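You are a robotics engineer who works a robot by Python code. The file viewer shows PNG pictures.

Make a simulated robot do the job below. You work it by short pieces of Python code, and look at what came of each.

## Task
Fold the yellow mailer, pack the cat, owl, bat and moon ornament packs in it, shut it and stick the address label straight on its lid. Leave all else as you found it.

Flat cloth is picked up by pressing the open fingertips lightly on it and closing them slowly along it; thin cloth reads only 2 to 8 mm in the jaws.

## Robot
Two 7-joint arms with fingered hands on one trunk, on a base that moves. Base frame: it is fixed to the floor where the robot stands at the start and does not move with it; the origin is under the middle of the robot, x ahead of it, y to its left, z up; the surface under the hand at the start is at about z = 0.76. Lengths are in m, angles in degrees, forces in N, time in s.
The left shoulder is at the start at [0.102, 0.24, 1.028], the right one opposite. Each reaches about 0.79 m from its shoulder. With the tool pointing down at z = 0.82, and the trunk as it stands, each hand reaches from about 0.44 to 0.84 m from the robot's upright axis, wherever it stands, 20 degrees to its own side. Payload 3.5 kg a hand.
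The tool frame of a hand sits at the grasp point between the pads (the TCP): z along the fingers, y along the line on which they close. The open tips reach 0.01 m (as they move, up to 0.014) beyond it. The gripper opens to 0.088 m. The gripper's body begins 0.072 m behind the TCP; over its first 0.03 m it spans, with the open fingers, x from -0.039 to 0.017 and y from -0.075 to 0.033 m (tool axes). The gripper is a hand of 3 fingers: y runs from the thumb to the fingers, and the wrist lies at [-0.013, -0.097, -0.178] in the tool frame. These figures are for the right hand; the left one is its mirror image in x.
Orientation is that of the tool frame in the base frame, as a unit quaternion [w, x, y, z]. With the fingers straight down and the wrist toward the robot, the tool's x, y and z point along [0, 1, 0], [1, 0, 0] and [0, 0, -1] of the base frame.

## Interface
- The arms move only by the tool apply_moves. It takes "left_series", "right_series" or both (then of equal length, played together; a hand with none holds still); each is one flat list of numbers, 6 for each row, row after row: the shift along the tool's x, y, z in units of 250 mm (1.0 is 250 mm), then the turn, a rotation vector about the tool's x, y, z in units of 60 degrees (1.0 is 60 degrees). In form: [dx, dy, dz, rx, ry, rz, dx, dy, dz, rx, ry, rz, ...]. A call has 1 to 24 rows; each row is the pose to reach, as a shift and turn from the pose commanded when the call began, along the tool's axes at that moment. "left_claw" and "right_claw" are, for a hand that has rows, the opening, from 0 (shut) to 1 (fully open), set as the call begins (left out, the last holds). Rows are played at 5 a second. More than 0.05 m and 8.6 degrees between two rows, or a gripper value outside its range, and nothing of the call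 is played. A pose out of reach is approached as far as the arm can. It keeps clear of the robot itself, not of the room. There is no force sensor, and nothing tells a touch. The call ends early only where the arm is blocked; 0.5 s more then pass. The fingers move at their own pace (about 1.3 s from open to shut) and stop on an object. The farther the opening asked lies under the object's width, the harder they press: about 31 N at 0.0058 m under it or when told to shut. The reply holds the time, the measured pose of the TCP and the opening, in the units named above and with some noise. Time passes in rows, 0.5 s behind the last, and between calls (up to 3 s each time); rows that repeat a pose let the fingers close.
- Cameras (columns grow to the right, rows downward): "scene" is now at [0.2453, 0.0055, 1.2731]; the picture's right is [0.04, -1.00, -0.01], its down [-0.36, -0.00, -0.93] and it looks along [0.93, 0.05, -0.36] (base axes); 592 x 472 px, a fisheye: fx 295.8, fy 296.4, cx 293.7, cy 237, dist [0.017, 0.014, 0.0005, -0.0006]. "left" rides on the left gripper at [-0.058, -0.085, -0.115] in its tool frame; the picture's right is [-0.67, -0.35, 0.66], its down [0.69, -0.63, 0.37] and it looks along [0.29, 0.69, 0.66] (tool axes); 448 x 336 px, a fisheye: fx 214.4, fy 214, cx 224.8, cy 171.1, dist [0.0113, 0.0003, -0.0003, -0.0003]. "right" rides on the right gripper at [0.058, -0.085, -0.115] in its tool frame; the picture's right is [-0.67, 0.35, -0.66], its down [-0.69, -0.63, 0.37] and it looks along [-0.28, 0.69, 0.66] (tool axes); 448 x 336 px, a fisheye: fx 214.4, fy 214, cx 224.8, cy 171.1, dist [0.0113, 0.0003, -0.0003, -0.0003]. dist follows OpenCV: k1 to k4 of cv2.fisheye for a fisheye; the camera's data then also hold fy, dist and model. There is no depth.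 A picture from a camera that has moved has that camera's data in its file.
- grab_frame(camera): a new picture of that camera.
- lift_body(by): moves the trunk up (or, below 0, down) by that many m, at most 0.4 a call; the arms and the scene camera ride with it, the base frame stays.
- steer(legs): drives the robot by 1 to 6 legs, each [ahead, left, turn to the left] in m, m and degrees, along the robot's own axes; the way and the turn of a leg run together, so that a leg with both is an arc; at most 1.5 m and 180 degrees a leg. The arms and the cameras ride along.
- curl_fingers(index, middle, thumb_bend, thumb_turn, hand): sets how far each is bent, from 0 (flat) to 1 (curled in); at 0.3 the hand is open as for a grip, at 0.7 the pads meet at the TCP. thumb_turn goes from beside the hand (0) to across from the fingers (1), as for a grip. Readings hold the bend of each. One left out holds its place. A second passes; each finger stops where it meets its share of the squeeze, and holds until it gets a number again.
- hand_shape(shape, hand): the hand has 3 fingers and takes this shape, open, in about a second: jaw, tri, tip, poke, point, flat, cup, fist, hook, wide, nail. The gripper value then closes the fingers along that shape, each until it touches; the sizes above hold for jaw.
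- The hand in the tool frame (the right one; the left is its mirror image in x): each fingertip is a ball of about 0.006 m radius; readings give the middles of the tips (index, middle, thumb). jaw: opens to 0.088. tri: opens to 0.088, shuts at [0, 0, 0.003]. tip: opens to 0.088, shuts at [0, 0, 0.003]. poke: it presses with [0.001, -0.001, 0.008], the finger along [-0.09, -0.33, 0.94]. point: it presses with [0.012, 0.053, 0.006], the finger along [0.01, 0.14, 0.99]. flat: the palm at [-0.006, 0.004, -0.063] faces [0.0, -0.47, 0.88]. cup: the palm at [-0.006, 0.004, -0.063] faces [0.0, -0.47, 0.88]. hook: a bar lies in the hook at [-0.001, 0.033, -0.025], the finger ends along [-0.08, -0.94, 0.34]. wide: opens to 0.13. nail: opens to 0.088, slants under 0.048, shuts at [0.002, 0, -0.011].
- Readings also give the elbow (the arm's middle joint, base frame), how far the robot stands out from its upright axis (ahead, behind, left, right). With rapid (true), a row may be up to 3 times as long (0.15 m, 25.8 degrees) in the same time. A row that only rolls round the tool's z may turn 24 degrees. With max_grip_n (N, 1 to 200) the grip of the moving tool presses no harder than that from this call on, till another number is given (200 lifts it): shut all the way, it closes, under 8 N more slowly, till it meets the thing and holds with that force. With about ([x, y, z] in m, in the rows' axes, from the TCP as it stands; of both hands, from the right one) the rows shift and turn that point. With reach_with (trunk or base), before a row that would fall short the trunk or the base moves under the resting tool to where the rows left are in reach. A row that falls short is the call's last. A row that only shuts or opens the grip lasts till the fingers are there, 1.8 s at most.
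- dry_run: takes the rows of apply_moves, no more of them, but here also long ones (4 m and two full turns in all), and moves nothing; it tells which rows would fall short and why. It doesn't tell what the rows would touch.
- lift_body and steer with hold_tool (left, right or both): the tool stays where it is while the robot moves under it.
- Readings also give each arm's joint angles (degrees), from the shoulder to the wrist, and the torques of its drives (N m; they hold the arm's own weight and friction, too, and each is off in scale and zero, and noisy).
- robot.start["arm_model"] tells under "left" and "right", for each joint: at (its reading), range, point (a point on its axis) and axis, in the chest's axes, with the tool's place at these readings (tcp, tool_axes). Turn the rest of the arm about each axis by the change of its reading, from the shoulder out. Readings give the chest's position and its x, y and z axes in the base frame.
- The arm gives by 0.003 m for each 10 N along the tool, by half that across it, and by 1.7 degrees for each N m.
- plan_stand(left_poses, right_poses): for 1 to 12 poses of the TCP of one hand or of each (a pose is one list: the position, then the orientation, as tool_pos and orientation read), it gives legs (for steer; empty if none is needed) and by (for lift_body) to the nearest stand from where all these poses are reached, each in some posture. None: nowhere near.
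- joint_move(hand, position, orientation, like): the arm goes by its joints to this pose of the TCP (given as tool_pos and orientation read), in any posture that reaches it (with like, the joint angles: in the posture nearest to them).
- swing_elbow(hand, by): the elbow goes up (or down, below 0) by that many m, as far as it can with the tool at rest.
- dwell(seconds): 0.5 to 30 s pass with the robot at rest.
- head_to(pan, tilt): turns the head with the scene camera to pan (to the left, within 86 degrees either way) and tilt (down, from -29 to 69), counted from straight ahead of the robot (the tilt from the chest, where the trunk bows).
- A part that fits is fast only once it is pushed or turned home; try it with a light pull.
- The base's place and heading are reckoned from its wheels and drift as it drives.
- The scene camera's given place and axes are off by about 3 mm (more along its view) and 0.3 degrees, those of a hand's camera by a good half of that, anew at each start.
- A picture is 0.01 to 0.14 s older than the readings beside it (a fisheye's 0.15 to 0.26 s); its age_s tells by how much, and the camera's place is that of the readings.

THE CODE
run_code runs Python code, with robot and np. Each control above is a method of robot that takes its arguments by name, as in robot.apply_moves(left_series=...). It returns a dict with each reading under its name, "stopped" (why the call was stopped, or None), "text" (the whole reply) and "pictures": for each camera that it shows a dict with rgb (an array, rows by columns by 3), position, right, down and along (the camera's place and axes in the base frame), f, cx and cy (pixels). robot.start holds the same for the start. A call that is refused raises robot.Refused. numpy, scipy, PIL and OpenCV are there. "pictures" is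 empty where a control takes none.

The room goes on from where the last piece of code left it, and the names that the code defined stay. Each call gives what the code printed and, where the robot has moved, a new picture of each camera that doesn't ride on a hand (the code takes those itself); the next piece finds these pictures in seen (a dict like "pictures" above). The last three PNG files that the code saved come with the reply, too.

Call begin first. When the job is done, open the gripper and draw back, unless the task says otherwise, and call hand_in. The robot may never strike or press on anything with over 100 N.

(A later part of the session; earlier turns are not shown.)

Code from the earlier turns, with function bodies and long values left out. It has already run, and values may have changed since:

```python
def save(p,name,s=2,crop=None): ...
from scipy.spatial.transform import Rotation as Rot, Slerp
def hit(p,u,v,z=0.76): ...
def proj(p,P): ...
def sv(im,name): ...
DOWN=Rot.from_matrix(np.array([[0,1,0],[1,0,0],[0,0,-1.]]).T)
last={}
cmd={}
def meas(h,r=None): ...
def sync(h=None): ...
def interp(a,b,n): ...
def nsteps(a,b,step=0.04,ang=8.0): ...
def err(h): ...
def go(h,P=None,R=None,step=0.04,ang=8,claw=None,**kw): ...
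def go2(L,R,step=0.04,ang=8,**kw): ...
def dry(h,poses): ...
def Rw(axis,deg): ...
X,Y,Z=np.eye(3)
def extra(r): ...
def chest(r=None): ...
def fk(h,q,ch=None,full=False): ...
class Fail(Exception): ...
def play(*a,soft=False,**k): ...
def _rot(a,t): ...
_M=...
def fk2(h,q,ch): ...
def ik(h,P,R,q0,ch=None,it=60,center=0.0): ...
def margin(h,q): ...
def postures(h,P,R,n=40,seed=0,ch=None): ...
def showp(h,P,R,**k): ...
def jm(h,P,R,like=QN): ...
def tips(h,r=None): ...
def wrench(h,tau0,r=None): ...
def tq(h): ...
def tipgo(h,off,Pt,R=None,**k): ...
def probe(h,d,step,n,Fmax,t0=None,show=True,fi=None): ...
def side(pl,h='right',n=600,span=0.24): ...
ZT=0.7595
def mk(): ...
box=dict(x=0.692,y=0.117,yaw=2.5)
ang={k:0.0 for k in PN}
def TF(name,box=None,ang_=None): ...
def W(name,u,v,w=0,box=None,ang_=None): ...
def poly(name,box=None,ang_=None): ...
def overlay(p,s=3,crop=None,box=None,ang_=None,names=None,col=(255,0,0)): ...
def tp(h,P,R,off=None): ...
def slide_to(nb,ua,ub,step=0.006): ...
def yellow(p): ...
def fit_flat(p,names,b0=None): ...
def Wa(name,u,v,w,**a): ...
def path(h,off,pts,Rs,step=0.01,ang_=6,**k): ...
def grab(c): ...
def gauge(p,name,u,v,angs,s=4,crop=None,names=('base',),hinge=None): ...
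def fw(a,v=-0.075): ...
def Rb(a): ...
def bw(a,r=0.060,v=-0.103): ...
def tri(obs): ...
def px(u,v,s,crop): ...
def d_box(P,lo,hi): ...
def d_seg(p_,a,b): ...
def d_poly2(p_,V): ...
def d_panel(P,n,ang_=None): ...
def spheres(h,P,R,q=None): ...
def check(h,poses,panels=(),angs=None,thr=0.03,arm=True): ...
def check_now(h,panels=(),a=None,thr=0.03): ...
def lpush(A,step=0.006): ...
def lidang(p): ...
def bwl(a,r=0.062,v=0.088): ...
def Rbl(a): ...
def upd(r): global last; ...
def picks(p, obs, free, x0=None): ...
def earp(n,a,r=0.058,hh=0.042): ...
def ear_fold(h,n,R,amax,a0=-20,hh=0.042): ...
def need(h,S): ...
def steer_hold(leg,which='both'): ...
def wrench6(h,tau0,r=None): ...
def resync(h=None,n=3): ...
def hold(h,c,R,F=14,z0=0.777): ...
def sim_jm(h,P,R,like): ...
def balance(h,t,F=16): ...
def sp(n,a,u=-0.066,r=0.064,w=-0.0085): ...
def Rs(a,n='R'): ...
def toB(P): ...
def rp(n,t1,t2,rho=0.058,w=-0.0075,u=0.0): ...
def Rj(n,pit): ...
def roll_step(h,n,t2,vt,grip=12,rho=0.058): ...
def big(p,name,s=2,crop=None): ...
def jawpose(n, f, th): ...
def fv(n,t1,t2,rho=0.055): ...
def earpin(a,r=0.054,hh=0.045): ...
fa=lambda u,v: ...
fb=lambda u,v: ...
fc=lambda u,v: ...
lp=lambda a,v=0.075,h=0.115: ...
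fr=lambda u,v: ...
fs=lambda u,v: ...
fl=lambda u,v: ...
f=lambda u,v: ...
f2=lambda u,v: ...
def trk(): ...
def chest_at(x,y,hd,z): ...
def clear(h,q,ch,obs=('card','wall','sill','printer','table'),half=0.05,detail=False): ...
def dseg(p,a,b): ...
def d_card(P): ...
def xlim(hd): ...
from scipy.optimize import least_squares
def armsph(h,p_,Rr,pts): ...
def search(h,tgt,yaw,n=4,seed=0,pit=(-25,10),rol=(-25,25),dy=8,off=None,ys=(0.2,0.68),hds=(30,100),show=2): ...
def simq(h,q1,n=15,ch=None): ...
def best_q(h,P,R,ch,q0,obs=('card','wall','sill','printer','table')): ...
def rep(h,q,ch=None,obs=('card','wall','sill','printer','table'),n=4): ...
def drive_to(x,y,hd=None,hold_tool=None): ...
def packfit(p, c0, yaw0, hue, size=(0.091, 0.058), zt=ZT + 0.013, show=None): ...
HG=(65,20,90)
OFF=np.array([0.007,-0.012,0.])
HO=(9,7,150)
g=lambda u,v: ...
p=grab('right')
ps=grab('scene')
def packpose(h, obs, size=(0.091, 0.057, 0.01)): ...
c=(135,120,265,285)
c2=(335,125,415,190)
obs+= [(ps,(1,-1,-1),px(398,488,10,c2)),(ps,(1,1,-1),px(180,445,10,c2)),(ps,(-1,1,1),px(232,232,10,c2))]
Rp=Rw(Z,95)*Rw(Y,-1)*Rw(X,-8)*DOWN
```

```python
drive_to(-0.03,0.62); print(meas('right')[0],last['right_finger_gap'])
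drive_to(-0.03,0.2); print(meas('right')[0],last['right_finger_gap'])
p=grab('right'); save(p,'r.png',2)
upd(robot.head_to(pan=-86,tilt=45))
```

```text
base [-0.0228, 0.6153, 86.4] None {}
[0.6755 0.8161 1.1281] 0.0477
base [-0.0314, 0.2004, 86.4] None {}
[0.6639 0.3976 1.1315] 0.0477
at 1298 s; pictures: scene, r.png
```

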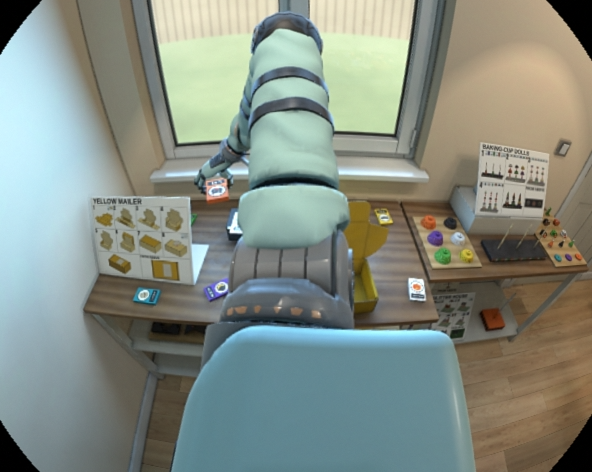

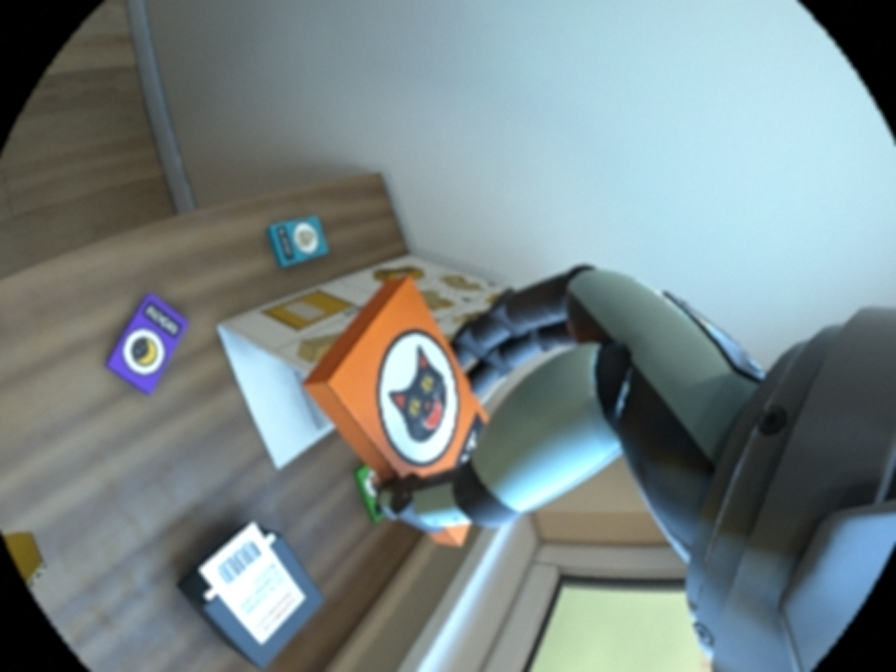

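```python
go('right',cmd['right'][0]+[-0.07,0,0],Rw(Z,95)*Rw(Y,-1)*Rw(X,-19)*DOWN,step=0.02)
drive_to(-0.03,-0.2); print(meas('right')[0],last['right_finger_gap']); rep('right',last['right_joint angles'])
upd(robot.head_to(pan=-50,tilt=50))
p=grab('right'); save(p,'r.png',2)
```

```text
right at [0.5948 0.3937 1.1314] err mm [ 0.9 -3.9 -0.1] ang [-0.2  0.2 -0.1] gap 0.0474
base [-0.0346, -0.1983, 85.9] None {}
[ 0.5994 -0.0027  1.1298] 0.0474
[6.0, 134.0, -70.0, 114.0, 78.0, 19.0, 4.0] elb [ 0.44 -0.22  1.54] [(421, 'palm3', 'table'), (435, 'palm2', 'table'), (446, 'cam', 'table'), (447, 'palm1', 'table')]
at 1306 s; pictures: scene, r.png
```

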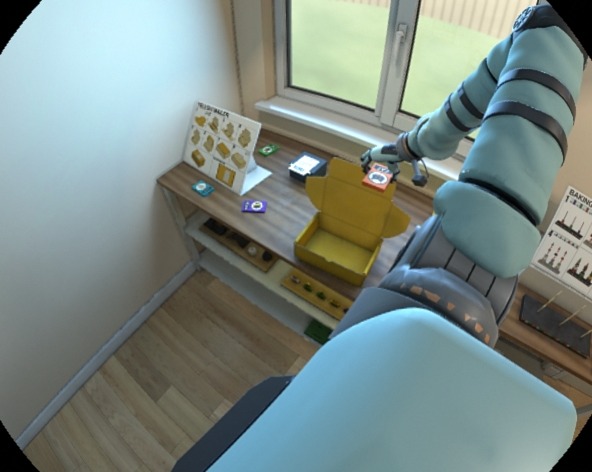

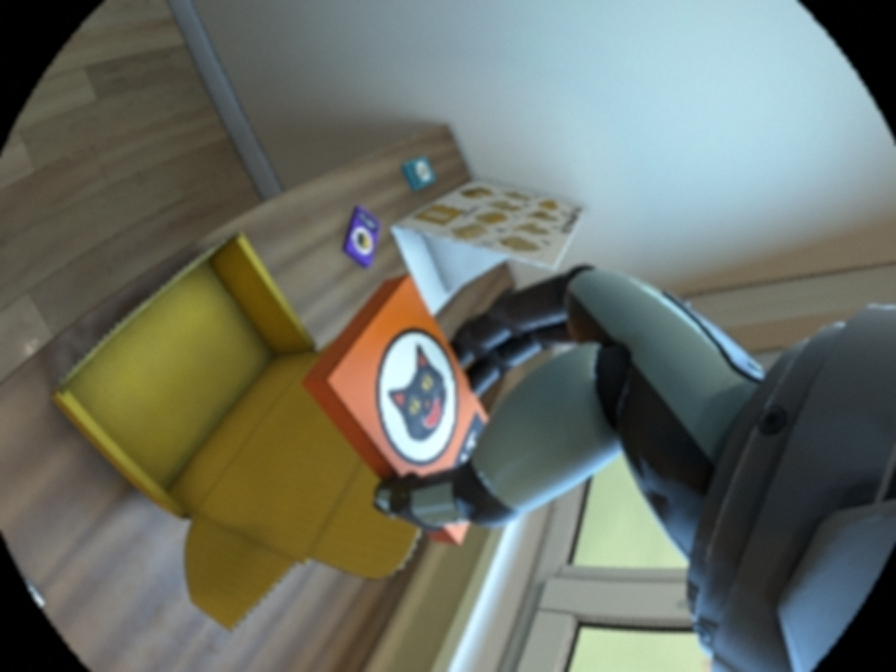

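```python
def fitbox(obs,free=('x','y','yaw')):
    # obs: (pic, (u,v,z above table), pixel)
    def P3(b,c): return np.array([b[0],b[1],ZT])+Rw(Z,b[2]).apply(c)
    def res(b): return np.concatenate([proj(p_,P3(b,c))-np.array(uv) for p_,c,uv in obs])
    r=least_squares(res,[box['x'],box['y'],box['yaw']],x_scale=[.001,.001,1]); print(r.x.round(4),np.abs(r.fun).max().round(1)); return dict(x=r.x[0],y=r.x[1],yaw=r.x[2])
Ht=0.080
b=fitbox([(p,(-0.078,0.120,Ht),f2(243,233)),(p,(-0.078,-0.120,Ht),f2(54,394)),(p,(0.078,-0.120,Ht),f2(188,520)),(p,(0.078,0.120,Ht),f2(316,349))])
box.update(b)
sv(overlay(p,3,(10,100,230,330)),'o.png')
ps=seen['scene']; sv(overlay(ps,6,(280,140,420,300)),'o2.png')
```

```text
[0.5931 0.0672 4.9025] 2.0
at 1306 s; pictures: o.png, o2.png
```

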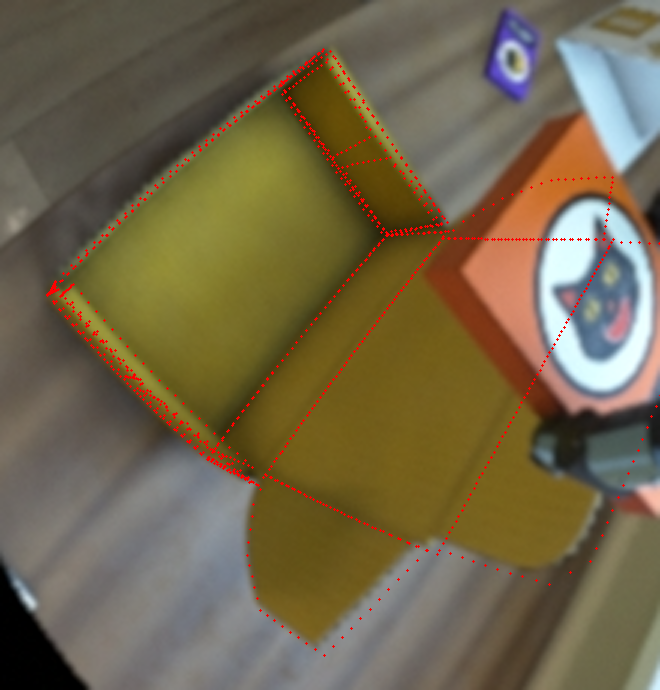

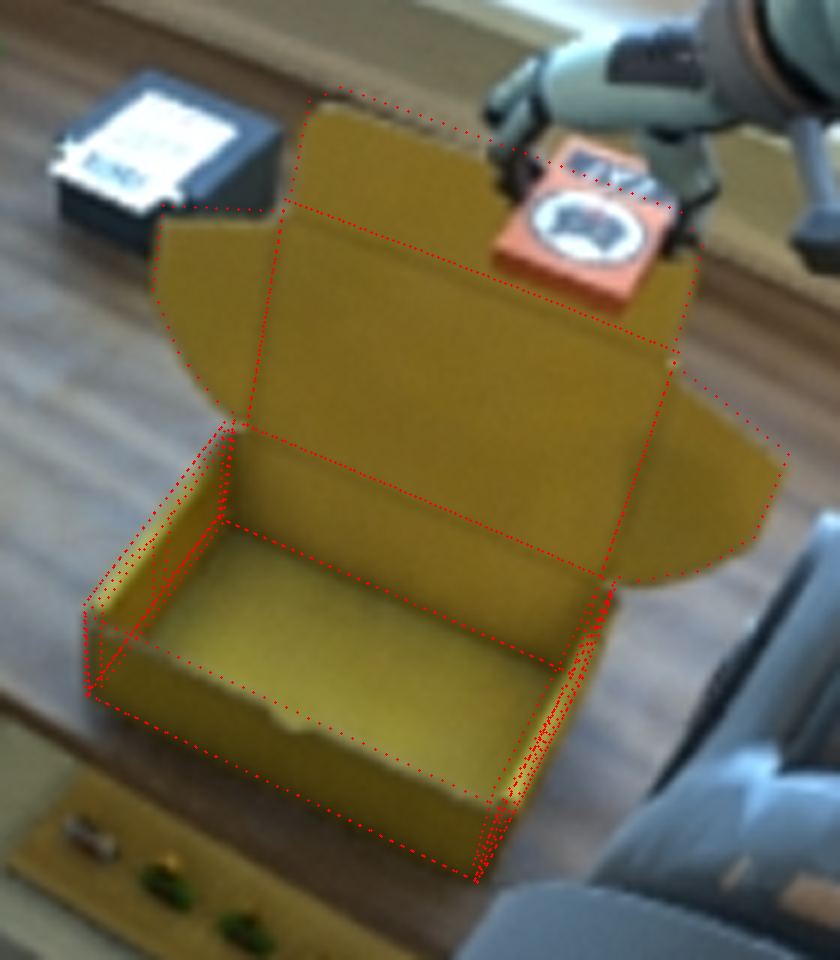

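```python
def Bp(u,v,z): return np.array([box['x'],box['y'],0])+Rw(Z,box['yaw']).apply([u,v,0])+[0,0,z]
Rp=Rw(Z,95)*Rw(Y,-2)*Rw(X,-12)*DOWN
tg=Bp(0.012,0.031,0.772)
check('right',[(Bp(0.005,0.031,z),Rp) for z in (1.0,0.9,0.85,0.8,0.772)],panels=('front','back','lid','tuck','inL','inR','dfL','dfR'),arm=False)
go('right',Bp(0.0,0.031,1.12),Rp,step=0.02)
r=upd(robot.lift_body(by=-0.2)); print(r['stopped'],r['chest position']); sync('right'); sync('left'); print(meas('right')[0],meas('left')[0],last['right_finger_gap'],last['right_joint angles'])
p=grab('right'); sv(overlay(p,2,names=['base','front','back','inL','inR']),'o.png')
```

```text
0 [  6. 134. -70. 114.  78.  20.   4.]  []
1 [  6. 134. -70. 114.  78.  20.   4.]  []
2 [  6. 134. -70. 114.  78.  20.   4.]  []
3 [  6. 134. -70. 114.  78.  20.   4.]  []
4 [  6. 134. -70. 114.  78.  20.   4.]  [(17, 'cam', 'front')]
right at [0.5907 0.0962 1.1202] err mm [ 0.3 -1.9  0.2] ang [ 0.2 -0.3  0.1] gap 0.0474
None [-0.0302, -0.1851, 1.15]
[0.5886 0.0958 0.9222] [-0.5023 -0.0693  0.5431] 0.0474 [9.2, 129.8, -59.1, 107.3, 52.2, 16.5, 38.8]
at 1313 s; pictures: scene, o.png
```

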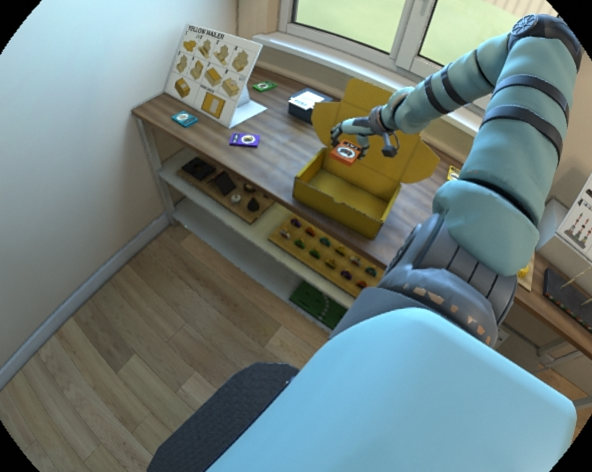

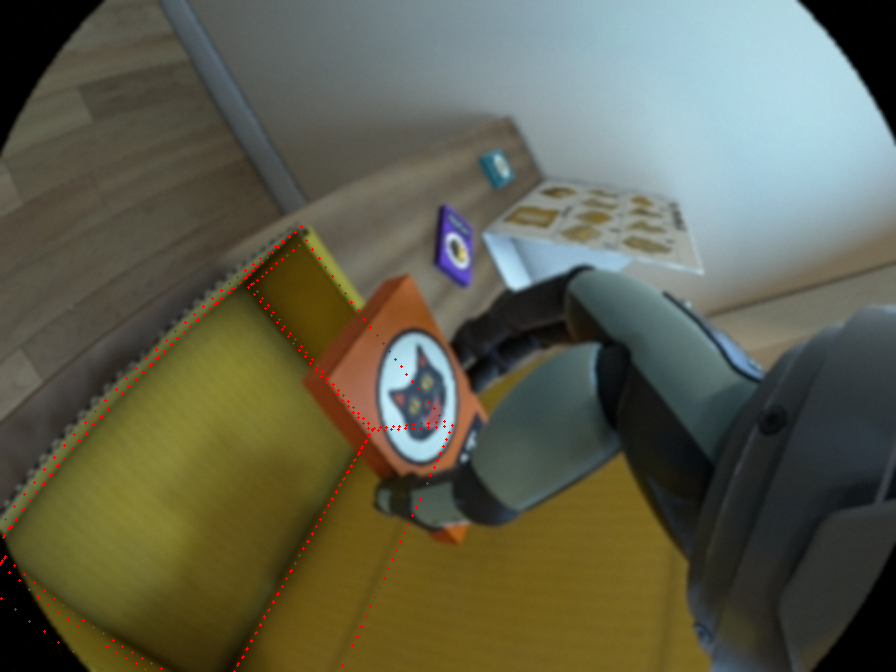

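```python
Rp=Rw(Z,95)*Rw(Y,-2)*Rw(X,-14)*DOWN
go('right',Bp(0.008,0.031,0.85),Rp,step=0.02)
go('right',Bp(0.010,0.031,0.79),Rp,step=0.015); rep('right',last['right_joint angles'],n=1)
probe('right',[0,0,-1],0.003,5,4)
p=grab('right'); sv(overlay(p,2,names=['base','front','back','inL','inR']),'o.png'); print(last['right_finger_gap'])
```

```text
right at [0.5986 0.0984 0.8483] err mm [ 0.2 -0.4 -1.7] ang [ 0.1 -0.   0.2] gap 0.0474
right at [0.6016 0.0978 0.7904] err mm [ 1.2 -1.1  0.4] ang [ 0.1 -0.   0.2] gap 0.0474
[25.0, 106.0, -78.0, 96.0, 90.0, 13.0, -11.0] elb [ 0.51 -0.15  1.2 ] [(83, 'palm3', 'table')]
cmd [0.6004 0.0989 0.787 ] meas [0.601  0.0999 0.7861] F [ 1.1  0.6 -2.6] 
cmd [0.6004 0.0989 0.784 ] meas [0.6019 0.0973 0.7832] F [ 0.7  0.6 -0.3] 
cmd [0.6004 0.0989 0.781 ] meas [0.6014 0.099  0.7806] F [ 0.7  0.6 -0.6] 
cmd [0.6004 0.0989 0.778 ] meas [0.6005 0.0987 0.7781] F [ 1.4  2.1 -2.9] 
cmd [0.6004 0.0989 0.775 ] meas [0.6009 0.0999 0.7752] F [ 1.8  0.8 -2.6] 
0.0474
at 1321 s; pictures: scene, o.png
```

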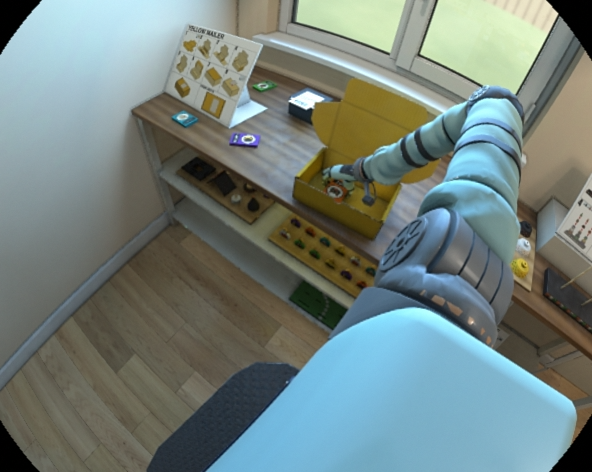

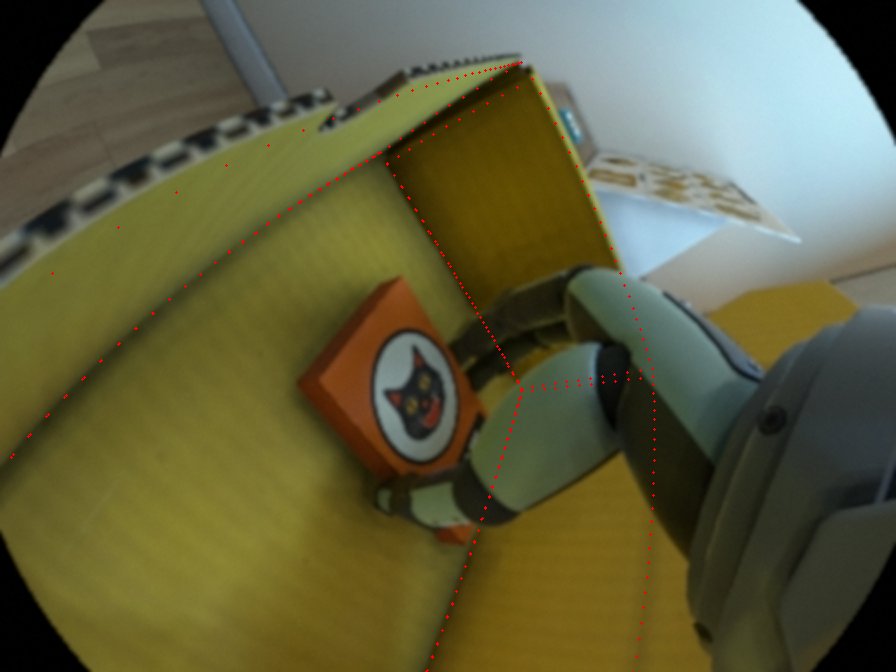

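```python
probe('right',[0,0,-1],0.0015,1,4)
play(R=[cmd['right']]*3,rc=0.78)
go('right',cmd['right'][0]+[0,0,0.02],step=0.01)
go('right',Bp(0.0,0.031,0.93),step=0.03)
p=grab('right'); sv(overlay(p,2,names=['base','front','back','inL','inR']),'o.png')
```

```text
cmd [0.6004 0.0989 0.7735] meas [0.6021 0.0988 0.7741] F [-2.4 -1.2  4.4] 
right at [0.601  0.0987 0.7749] err mm [ 0.6 -0.2  1.4] ang [ 0.1 -0.   0.2] gap 0.0683
right at [0.6003 0.0987 0.7929] err mm [-0.1 -0.2 -0.6] ang [ 0.1 -0.   0.2] gap 0.069
right at [0.592  0.0982 0.9294] err mm [ 1.6  0.1 -0.6] ang [ 0.1 -0.   0.2] gap 0.069
at 1329 s; pictures: scene, o.png
```

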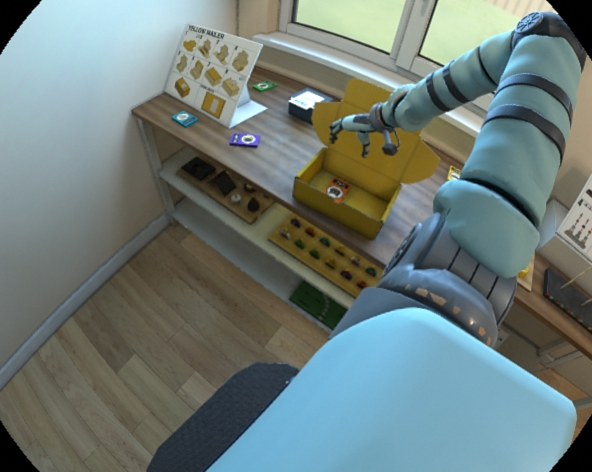

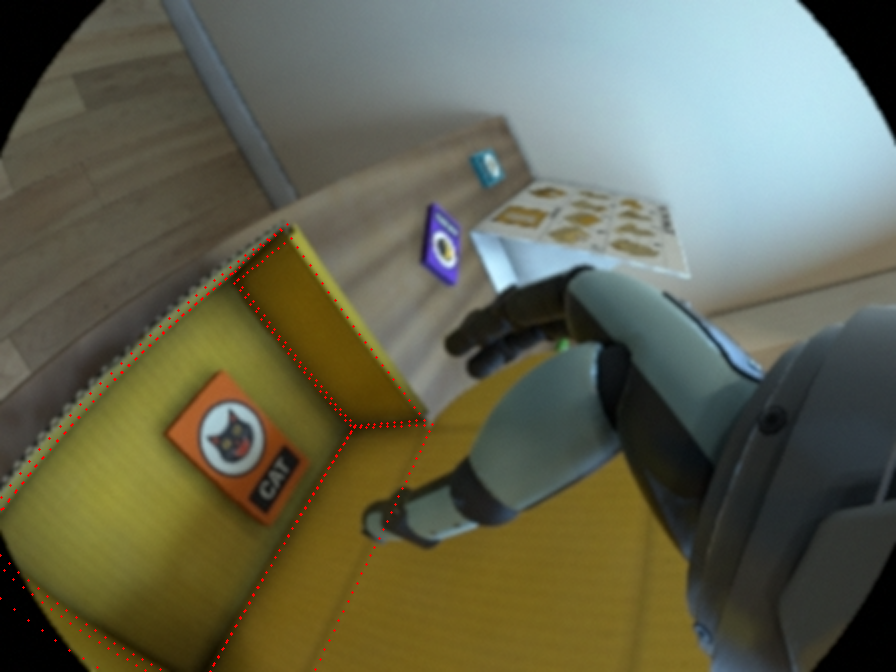

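```python
packfit(p,Bp(0.01,0.035,0)[:2],5,HO,zt=ZT+0.015)
OFF[:]=[0.003,-0.011,0]
To=np.array([0.9375,0.669,0.7695])+OFF
for rol in (-5,-12):
  Ro=Rw(Z,82)*Rw(Y,-2)*Rw(X,rol)*DOWN
  for bx,by,cz in [(0.225,0.30,1.15),(0.225,0.38,1.15),(0.225,0.45,1.15),(0.225,0.38,1.08),(0.225,0.38,1.2)]:
    ch=chest_at(bx,by,86,cz); print(rol,bx,by,cz,end=' ')
    q,e=best_q('right',To,Ro,ch,np.array([8,84,-55,51,1,35,45.])); print('  ',round(e,3),end=' '); rep('right',q,ch,n=3,obs=('card','wall','sill','printer'))
```

```text
pack [0.5989 0.0992] 5.6 [0.09, 0.0579]
-5 0.225 0.3 1.15    0.0 [20.0, 85.0, -51.0, 58.0, -38.0, 24.0, 114.0] elb [0.77 0.38 1.1 ] [(49, 'fore0.45', 'card'), (52, 'fore0.60', 'card'), (55, 'wrist', 'sill')]
-5 0.225 0.38 1.15    0.001 [-2.0, 93.0, -42.0, 69.0, -4.0, 20.0, 86.0] elb [0.77 0.41 1.14] [(43, 'fore0.45', 'card'), (44, 'fore0.60', 'card'), (55, 'wrist', 'sill')]
-5 0.225 0.45 1.15    0.0 [-26.0, 95.0, -27.0, 73.0, 20.0, 23.0, 60.0] elb [0.77 0.44 1.16] [(36, 'fore0.60', 'card'), (37, 'fore0.45', 'card'), (55, 'wrist', 'sill')]
-5 0.225 0.38 1.08    0.0 [33.0, 112.0, -86.0, 81.0, 35.0, 27.0, 56.0] elb [0.76 0.45 1.16] [(30, 'fore0.60', 'card'), (33, 'fore0.45', 'card'), (54, 'fore0.30', 'card')]
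-5 0.225 0.38 1.2    0.001 [5.0, 81.0, -45.0, 57.0, -20.0, 22.0, 92.0] elb [0.76 0.41 1.13] [(40, 'fore0.60', 'card'), (40, 'fore0.45', 'card'), (55, 'wrist', 'sill')]
-12 0.225 0.3 1.15    0.001 [16.0, 86.0, -46.0, 65.0, -65.0, 16.0, 140.0] elb [0.77 0.37 1.11] [(42, 'fore0.45', 'card'), (51, 'fore0.30', 'card'), (52, 'fore0.60', 'card')]
-12 0.225 0.38 1.15    0.001 [-11.0, 92.0, -30.0, 75.0, -27.0, 8.0, 107.0] elb [0.77 0.39 1.14] [(35, 'fore0.45', 'card'), (44, 'fore0.60', 'card'), (47, 'fore0.30', 'card')]
-12 0.225 0.45 1.15    0.001 [-25.0, 99.0, -33.0, 80.0, 58.0, 17.0, 26.0] elb [0.77 0.45 1.17] [(25, 'fore0.45', 'card'), (32, 'fore0.60', 'card'), (41, 'fore0.30', 'card')]
-12 0.225 0.38 1.08    0.001 [40.0, 114.0, -93.0, 88.0, 55.0, 17.0, 36.0] elb [0.76 0.45 1.16] [(21, 'fore0.45', 'card'), (27, 'fore0.60', 'card'), (39, 'fore0.30', 'card')]
-12 0.225 0.38 1.2    0.001 [1.0, 82.0, -40.0, 64.0, -34.0, 10.0, 107.0] elb [0.76 0.4  1.13] [(32, 'fore0.45', 'card'), (40, 'fore0.60', 'card'), (45, 'fore0.30', 'card')]
at 1329 s; pictures: none, as the robot has not moved
```

```python
r=upd(robot.lift_body(by=0.2)); print(r['stopped'],r['chest position']); sync('right'); sync('left')
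Ro=Rw(Z,82)*Rw(Y,-1)*Rw(X,-3)*DOWN
go('right',[0.65,0.08,1.13],Ro,step=0.03); print(last['right_joint angles'])
drive_to(-0.03,0.30); drive_to(0.225,0.30); print(meas('right')[0]); rep('right',last['right_joint angles'])
p=grab('right'); save(p,'r.png',2)
```

```text
None [-0.0328, -0.226, 1.3512]
right at [0.6517 0.0809 1.1299] err mm [ 1.7  0.9 -0.1] ang [ 0.4 -0.1 -0.1] gap 0.069
[-40.4, 128.8, -23.6, 82.9, 33.5, 29.1, 74.6]
base [-0.0311, 0.3144, 86.6] None {}
base [0.2201, 0.2968, 86.2] None {}
[0.9045 0.5788 1.1294]
[-40.0, 129.0, -24.0, 83.0, 34.0, 29.0, 75.0] elb [0.72 0.34 1.49] [(198, 'palm3', 'card'), (199, 'wrist', 'wall'), (208, 'cam', 'card'), (209, 'palm2', 'card')]
at 1342 s; pictures: scene, r.png
```

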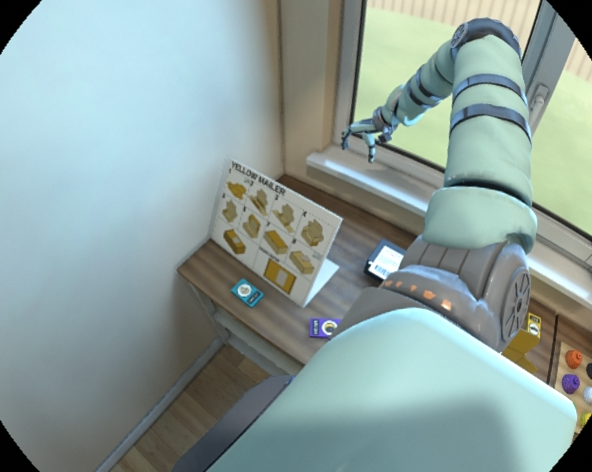

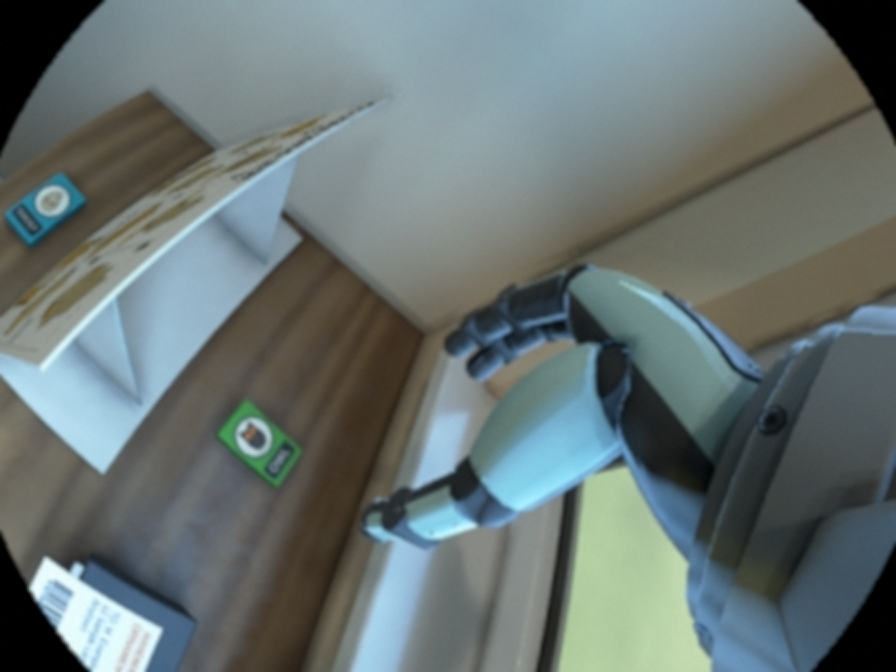

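```python
co,yo=packfit(p,To[:2],-8,HG,show='o.png')
ps=seen['scene']
print('card top corner',tri([(p,f2(45,368)),(ps,(341,218))]) if 0 else '')
print('foot corner',hit(p,*f2(104,473),ZT+0.002))
```

```text
pack [0.9371 0.6613] -8.1 [0.0919, 0.0605]
card top corner 
foot corner [0.80877286 0.53619818 0.7615    ]
at 1342 s; pictures: o.png
```

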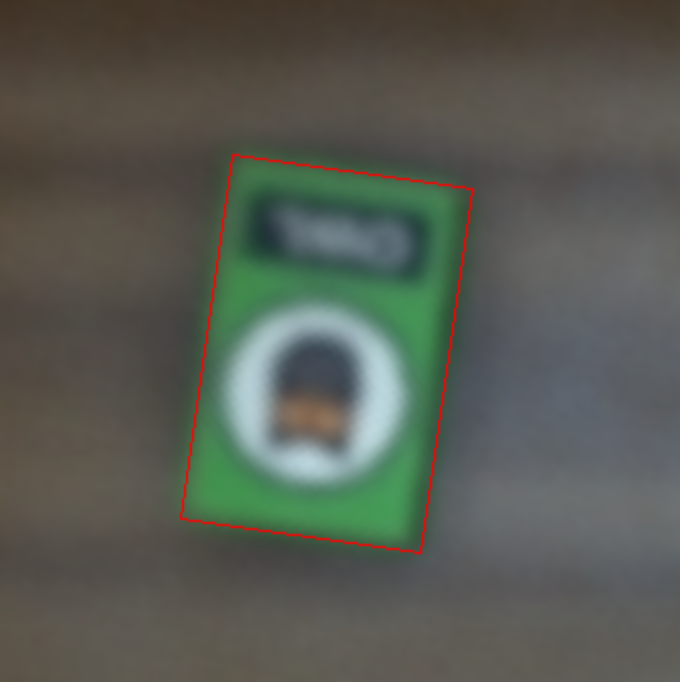

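```python
OFF[:]=[0.0,-0.007,0]
go('right',[0.937,0.655,1.11],Ro,step=0.03); rep('right',last['right_joint angles'])
for by in (-0.1,-0.1):
    r=upd(robot.lift_body(by=by)); print(r['stopped'],r['chest position']); sync('right'); sync('left'); print(meas('right')[0]); rep('right',last['right_joint angles'])
go('right',[0.937,0.660,0.87],Ro,step=0.02); rep('right',last['right_joint angles'])
p=grab('right'); save(p,'r.png',2); co,yo=packfit(p,co,-8,HG,show='o.png')
```

```text
right at [0.9337 0.6543 1.1103] err mm [-3.3 -0.7  0.3] ang [-0.1 -0.  -0.1] gap 0.069
[16.0, 92.0, -33.0, 62.0, -75.0, 46.0, 137.0] elb [0.76 0.32 1.35] [(166, 'wrist', 'wall'), (179, 'link7', 'wall'), (188, 'flange', 'wall'), (196, 'cam', 'card')]
None [0.2186, 0.2812, 1.2508]
[0.933  0.6548 1.0114]
[17.0, 97.0, -39.0, 65.0, -63.0, 41.0, 134.0] elb [0.76 0.33 1.27] [(110, 'cam', 'card'), (147, 'camarm', 'card'), (149, 'palm3', 'card'), (153, 'palm2', 'card')]
None [0.2209, 0.3088, 1.1496]
[0.9343 0.6562 0.9116]
[13.0, 106.0, -42.0, 71.0, -40.0, 34.0, 124.0] elb [0.76 0.35 1.21] [(61, 'cam', 'card'), (98, 'palm3', 'sill'), (101, 'camarm', 'card'), (103, 'fore0.30', 'card')]
right at [0.936  0.6591 0.8706] err mm [-1.  -0.9  0.6] ang [-0.5 -0.   0.2] gap 0.069
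[16.0, 99.0, -44.0, 67.0, -45.0, 33.0, 125.0] elb [0.76 0.36 1.18] [(70, 'cam', 'card'), (81, 'palm3', 'sill'), (81, 'fore0.30', 'card'), (86, 'fore0.45', 'card')]
pack [0.9365 0.66  ] -7.9 [0.0922, 0.06]
at 1352 s; pictures: scene, r.png, o.png
```

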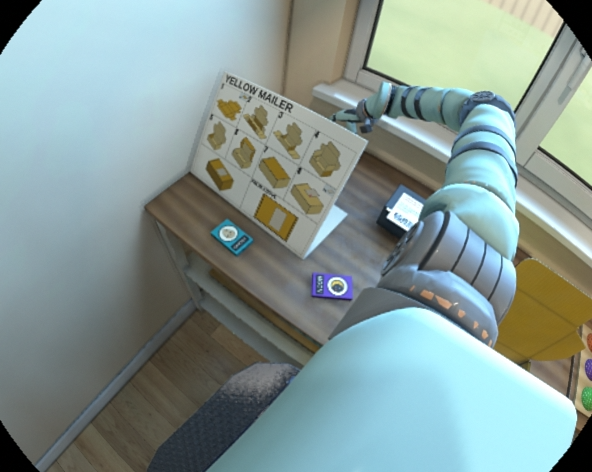

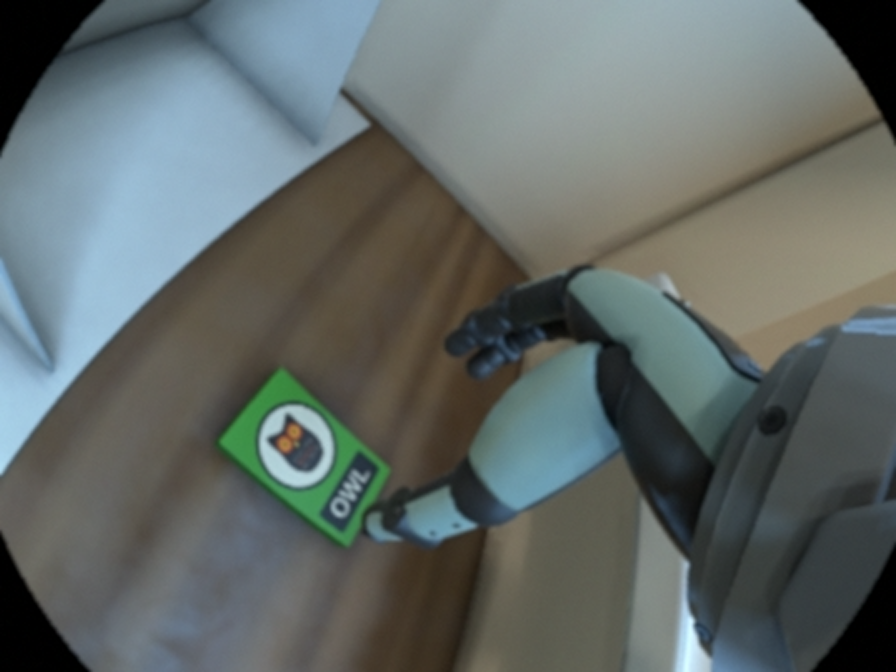

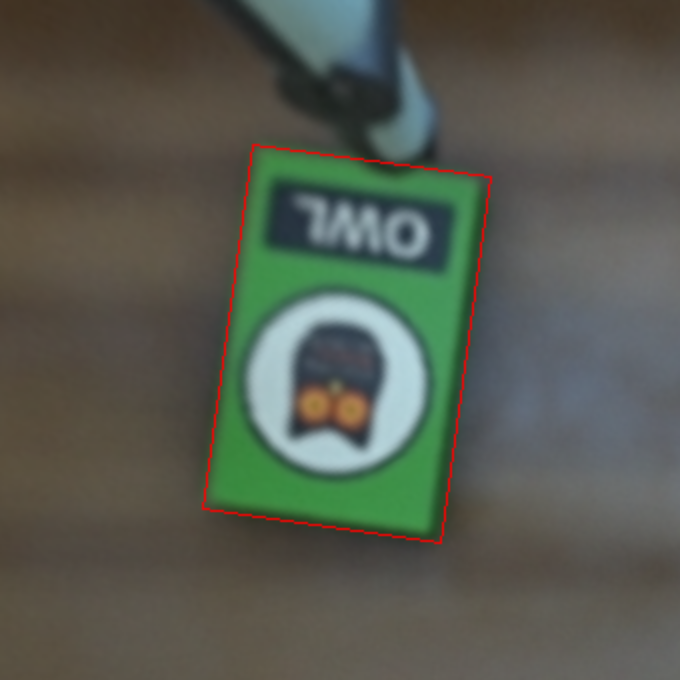

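```python
Ro=Rw(Z,82)*Rw(Y,0)*Rw(X,-3)*DOWN
go('right',[0.938,0.6622,0.81],Ro,step=0.02,claw=0.8); rep('right',last['right_joint angles'])
go('right',[0.938,0.6622,0.777],Ro,step=0.012); rep('right',last['right_joint angles'])
probe('right',[0,0,-1],0.002,5,4)
p=grab('right'); save(p,'r.png',2); print(tips('right').round(4))
```

```text
right at [0.9394 0.6614 0.8098] err mm [ 1.4 -0.8 -0.2] ang [ 0.1 -0.3  0.3] gap 0.0691
[19.0, 90.0, -46.0, 59.0, -48.0, 32.0, 121.0] elb [0.76 0.37 1.13] [(59, 'fore0.45', 'card'), (65, 'wrist', 'sill'), (65, 'link7', 'sill'), (66, 'fore0.30', 'card')]
right at [0.9379 0.6583 0.7771] err mm [-0.1 -3.9  0.1] ang [ 0.1 -0.3  0.3] gap 0.0691
[19.0, 84.0, -46.0, 54.0, -49.0, 32.0, 118.0] elb [0.76 0.37 1.1 ] [(51, 'wrist', 'sill'), (53, 'fore0.45', 'card'), (55, 'fore0.60', 'card'), (58, 'link7', 'sill')]
cmd [0.938  0.6622 0.775 ] meas [0.9387 0.6622 0.7751] F [-0.3 -0.1  0.5] 
cmd [0.938  0.6622 0.773 ] meas [0.9388 0.6601 0.7742] F [-1.  -1.3  1.7] 
cmd [0.938  0.6622 0.771 ] meas [0.9381 0.6605 0.7705] F [-0.9 -1.6  1.6] 
cmd [0.938  0.6622 0.769 ] meas [0.9392 0.6602 0.7686] F [-1.6 -1.6  4.2] 
[[0.9385 0.7003 0.7651]
 [0.9535 0.6997 0.767 ]
 [0.934  0.6186 0.7665]]
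at 1359 s; pictures: scene, r.png
```

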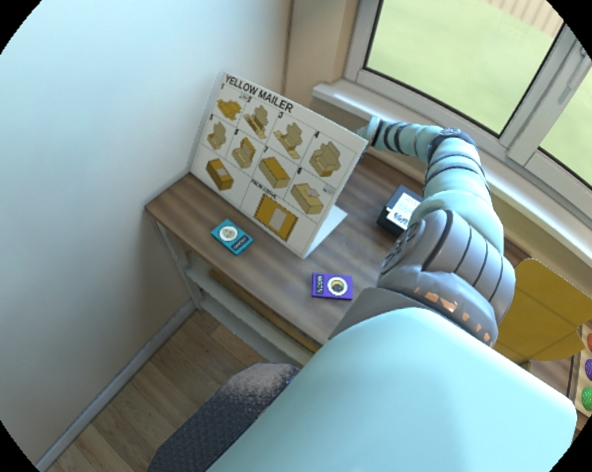

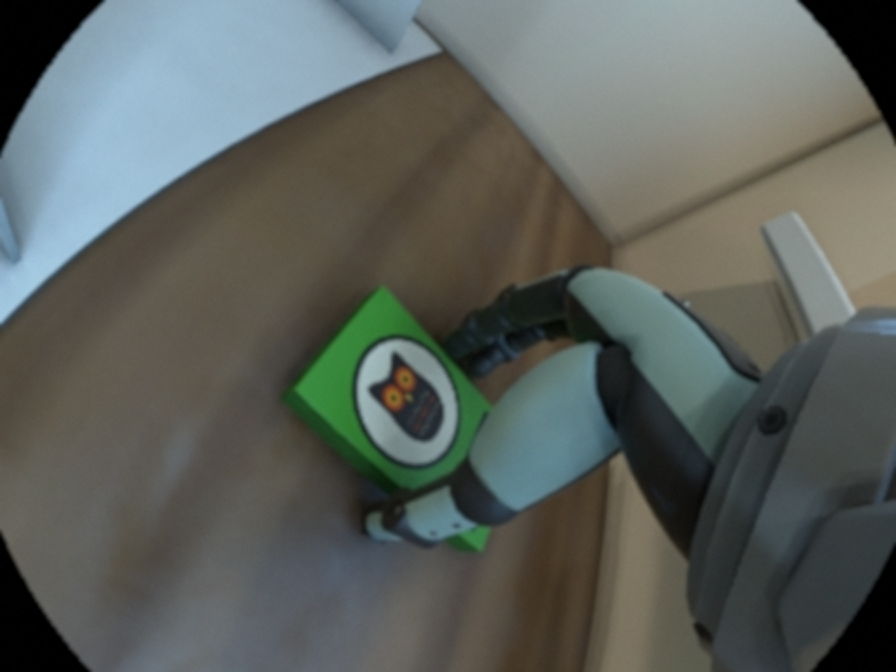

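```python
go('right',cmd['right'][0]+[0,0.001,0.0007],verbose=False)
play(R=[cmd['right']]*5,rc=0.5,max_grip_n=14)
go('right',cmd['right'][0]+[0,0,0.024],step=0.005)
p=grab('right'); save(p,'r.png',2); print(last['right_finger_gap'],last['right_fingertips'])
```

```text
right at [0.9368 0.6623 0.7693] err mm [-1.2 -0.9 -0.4] ang [ 0.2 -0.2  0.3] gap 0.0496
right at [0.9373 0.6608 0.7925] err mm [-0.7 -2.4 -1.2] ang [-0.1  0.   0.4] gap 0.0496
0.0496 [[0.0049, 0.0302, 0.0031], [-0.0096, 0.0309, 0.0027], [0.0013, -0.0316, 0.003]]
at 1365 s; pictures: scene, r.png
```

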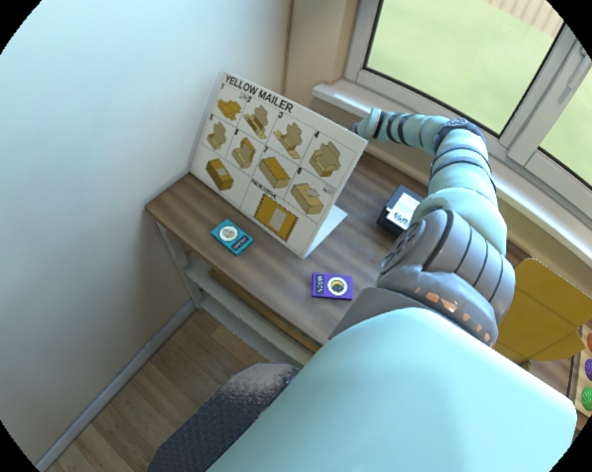

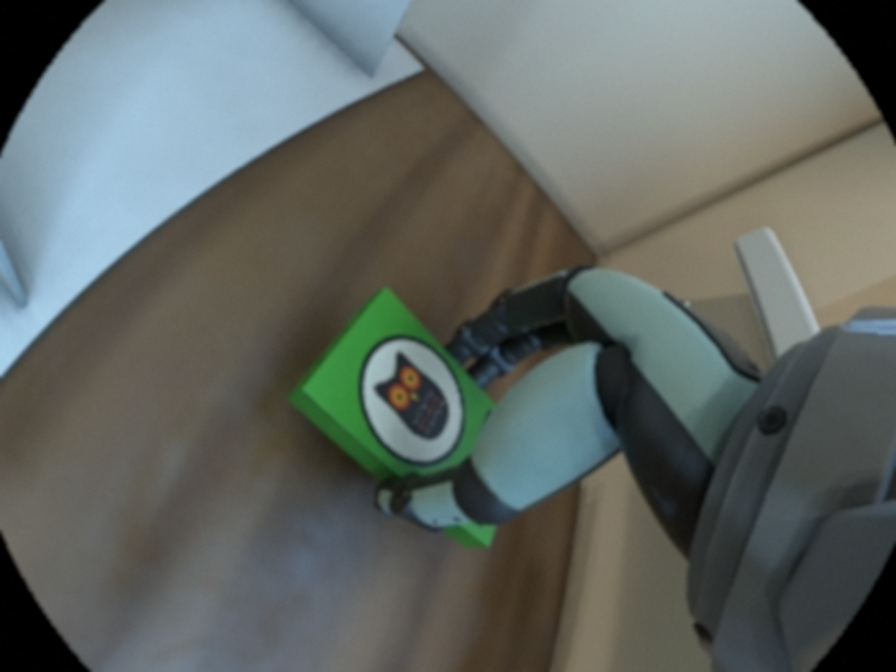

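```python
go('right',[0.936,0.655,0.90],step=0.015); rep('right',last['right_joint angles'])
r=upd(robot.lift_body(by=0.2)); print(r['stopped'],r['chest position']); sync('right'); sync('left'); print(meas('right')[0],last['right_finger_gap'])
go('right',[0.86,0.56,1.13],Rw(Z,90)*Rw(X,-3)*DOWN,step=0.02); rep('right',last['right_joint angles'])
assert last['right_finger_gap']>0.046
drive_to(-0.03,0.30); drive_to(-0.03,-0.2); print(meas('right')[0],last['right_finger_gap'])
p=grab('right'); sv(overlay(p,2,names=['base','front','back','inL','inR']),'o.png')
```

```text
right at [0.9362 0.6555 0.9002] err mm [0.2 0.5 0.2] ang [-0.3  0.1  0.4] gap 0.0496
[17.0, 103.0, -45.0, 68.0, -44.0, 36.0, 125.0] elb [0.76 0.35 1.2 ] [(65, 'cam', 'card'), (90, 'palm3', 'sill'), (96, 'fore0.30', 'card'), (100, 'palm2', 'sill')]
None [0.2191, 0.268, 1.3492]
[0.937  0.653  1.0985] 0.0496
right at [0.8593 0.5621 1.1325] err mm [-0.7  2.1  2.5] ang [-0.2  0.4 -0.3] gap 0.0495
[15.0, 121.0, -62.0, 95.0, -14.0, 25.0, 104.0] elb [0.73 0.27 1.49] [(179, 'palm3', 'card'), (194, 'palm2', 'card'), (206, 'palm1', 'card'), (216, 'cam', 'card')]
base [-0.0417, 0.3026, 86.6] None {}
base [-0.0279, -0.1905, 87.3] None {}
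[0.606  0.0851 1.1334] 0.0481
at 1381 s; pictures: scene, o.png
```

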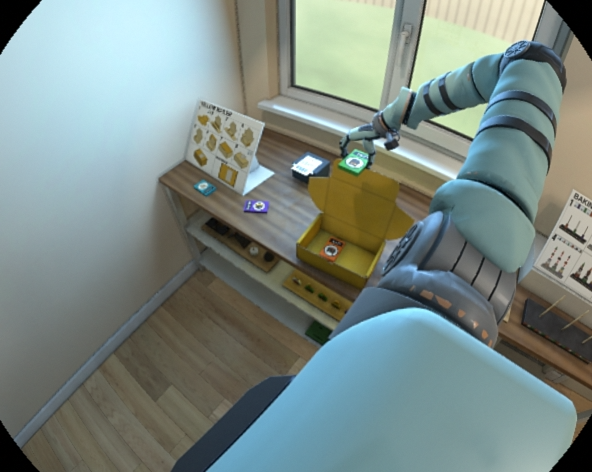

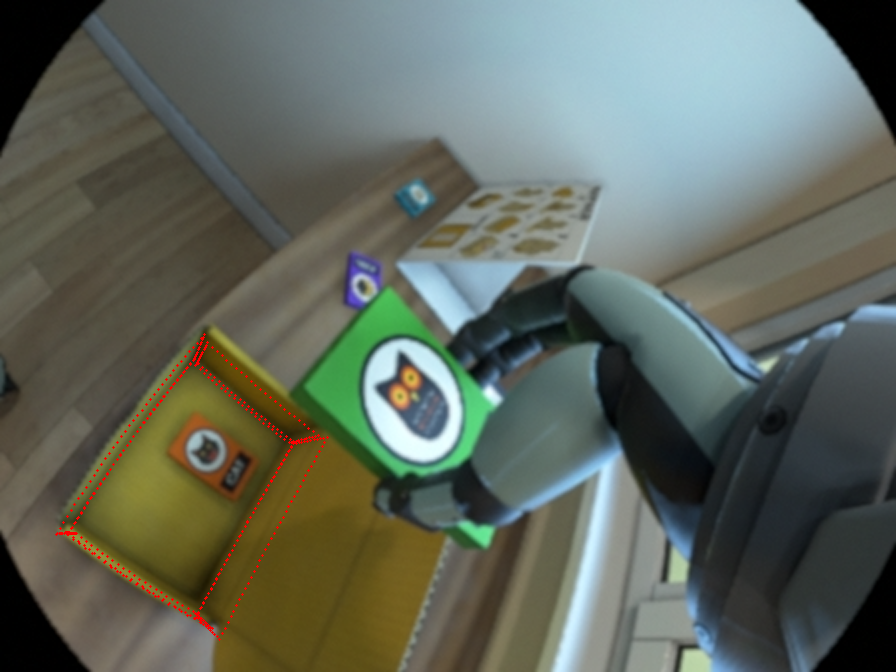

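```python
b=fitbox([(p,(-0.078,0.120,Ht),f2(212,325)),(p,(-0.078,-0.120,Ht),f2(58,525)),(p,(0.078,-0.120,Ht),f2(217,633))]); box.update(b)
Rp=Rw(Z,box['yaw']+90)*Rw(Y,-1)*Rw(X,-3)*DOWN
go('right',Bp(0.0,-0.03,1.12),Rp,step=0.02)
r=upd(robot.lift_body(by=-0.2)); print(r['stopped'],r['chest position']); sync('right'); sync('left'); print(meas('right')[0],last['right_finger_gap'],last['right_joint angles'])
p=grab('right'); sv(overlay(p,2,names=['base','front','back','inL','inR']),'o.png')
cc,yc=packfit(p,Bp(0.01,0.035,0)[:2],5,HO,zt=ZT+0.015); print(toB(np.r_[cc,ZT]))
```

```text
[0.5895 0.0758 4.7579] 2.3
right at [0.5924 0.0438 1.1195] err mm [ 0.4 -2.1 -0.5] ang [ 0.4 -0.  -0.3] gap 0.0479
None [-0.0285, -0.1803, 1.1452]
[0.5921 0.0439 0.9211] 0.0479 [23.7, 132.3, -81.3, 105.7, 30.3, 32.2, 51.4]
pack [0.5928 0.1059] 5.4 [0.0877, 0.0575]
[ 0.00579221  0.02972872 -0.0017    ]
at 1387 s; pictures: scene, o.png
```

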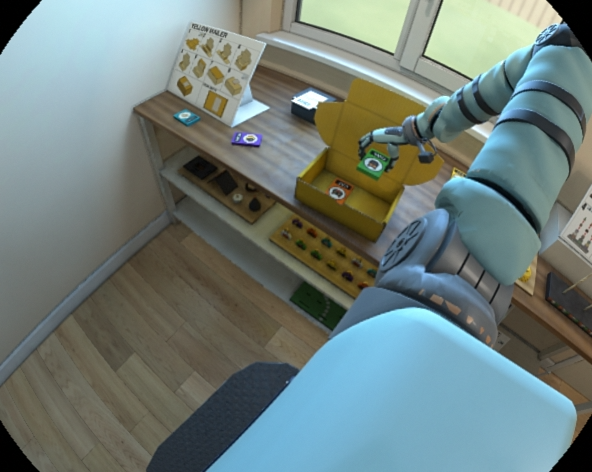

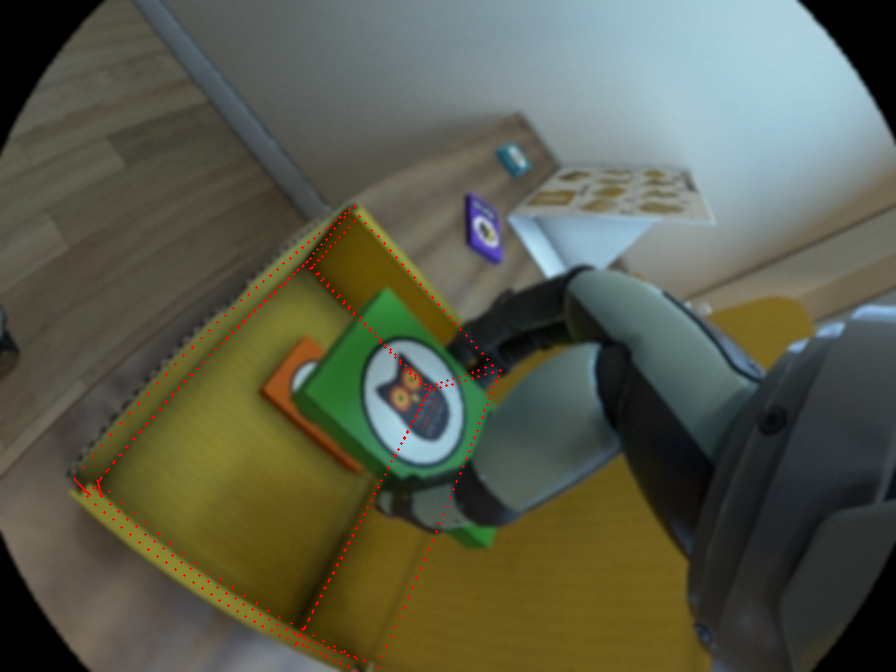

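```python
Rp=Rw(Z,box['yaw']+90)*Rw(Y,0)*Rw(X,-3)*DOWN
check('right',[(Bp(0.010,-0.045,z),Rp) for z in (0.85,0.8,0.772)],panels=('front','back','lid','tuck','inL','inR','dfL','dfR'),arm=False)
go('right',Bp(0.008,-0.045,0.85),Rp,step=0.02)
go('right',Bp(0.009,-0.045,0.785),Rp,step=0.015); rep('right',last['right_joint angles'],n=1)
probe('right',[0,0,-1],0.003,4,4)
p=grab('right'); sv(overlay(p,2,names=['base','front','back','inL','inR']),'o.png'); print(last['right_finger_gap'])
```

```text
0 [ 24. 132. -81. 106.  30.  32.  51.]  []
1 [ 24. 132. -81. 106.  30.  32.  51.]  []
2 [ 24. 132. -81. 106.  30.  32.  51.]  [(25, 'palm1', 'inR'), (27, 'wrist', 'dfR'), (29, 'flange', 'inR')]
right at [0.6021 0.0317 0.8494] err mm [ 0.9  0.1 -0.6] ang [0.1 0.1 0.3] gap 0.0495
right at [0.6025 0.0316 0.7824] err mm [ 0.3 -0.1 -2.6] ang [0.1 0.3 0.3] gap 0.0495
[28.0, 110.0, -94.0, 93.0, 49.0, 31.0, 26.0] elb [ 0.51 -0.15  1.22] [(76, 'palm3', 'table')]
cmd [0.6022 0.0317 0.782 ] meas [0.6025 0.0332 0.7793] F [-0.4 -0.5  1.1] 
cmd [0.6022 0.0317 0.779 ] meas [0.6027 0.0317 0.7767] F [-0.7 -1.3  1.2] 
cmd [0.6022 0.0317 0.776 ] meas [0.6031 0.0316 0.7727] F [-1.1 -0.8  2.3] 
cmd [0.6022 0.0317 0.773 ] meas [0.6029 0.0314 0.7722] F [-0.8 -0.3  7.6] 
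0.0495
at 1395 s; pictures: scene, o.png
```

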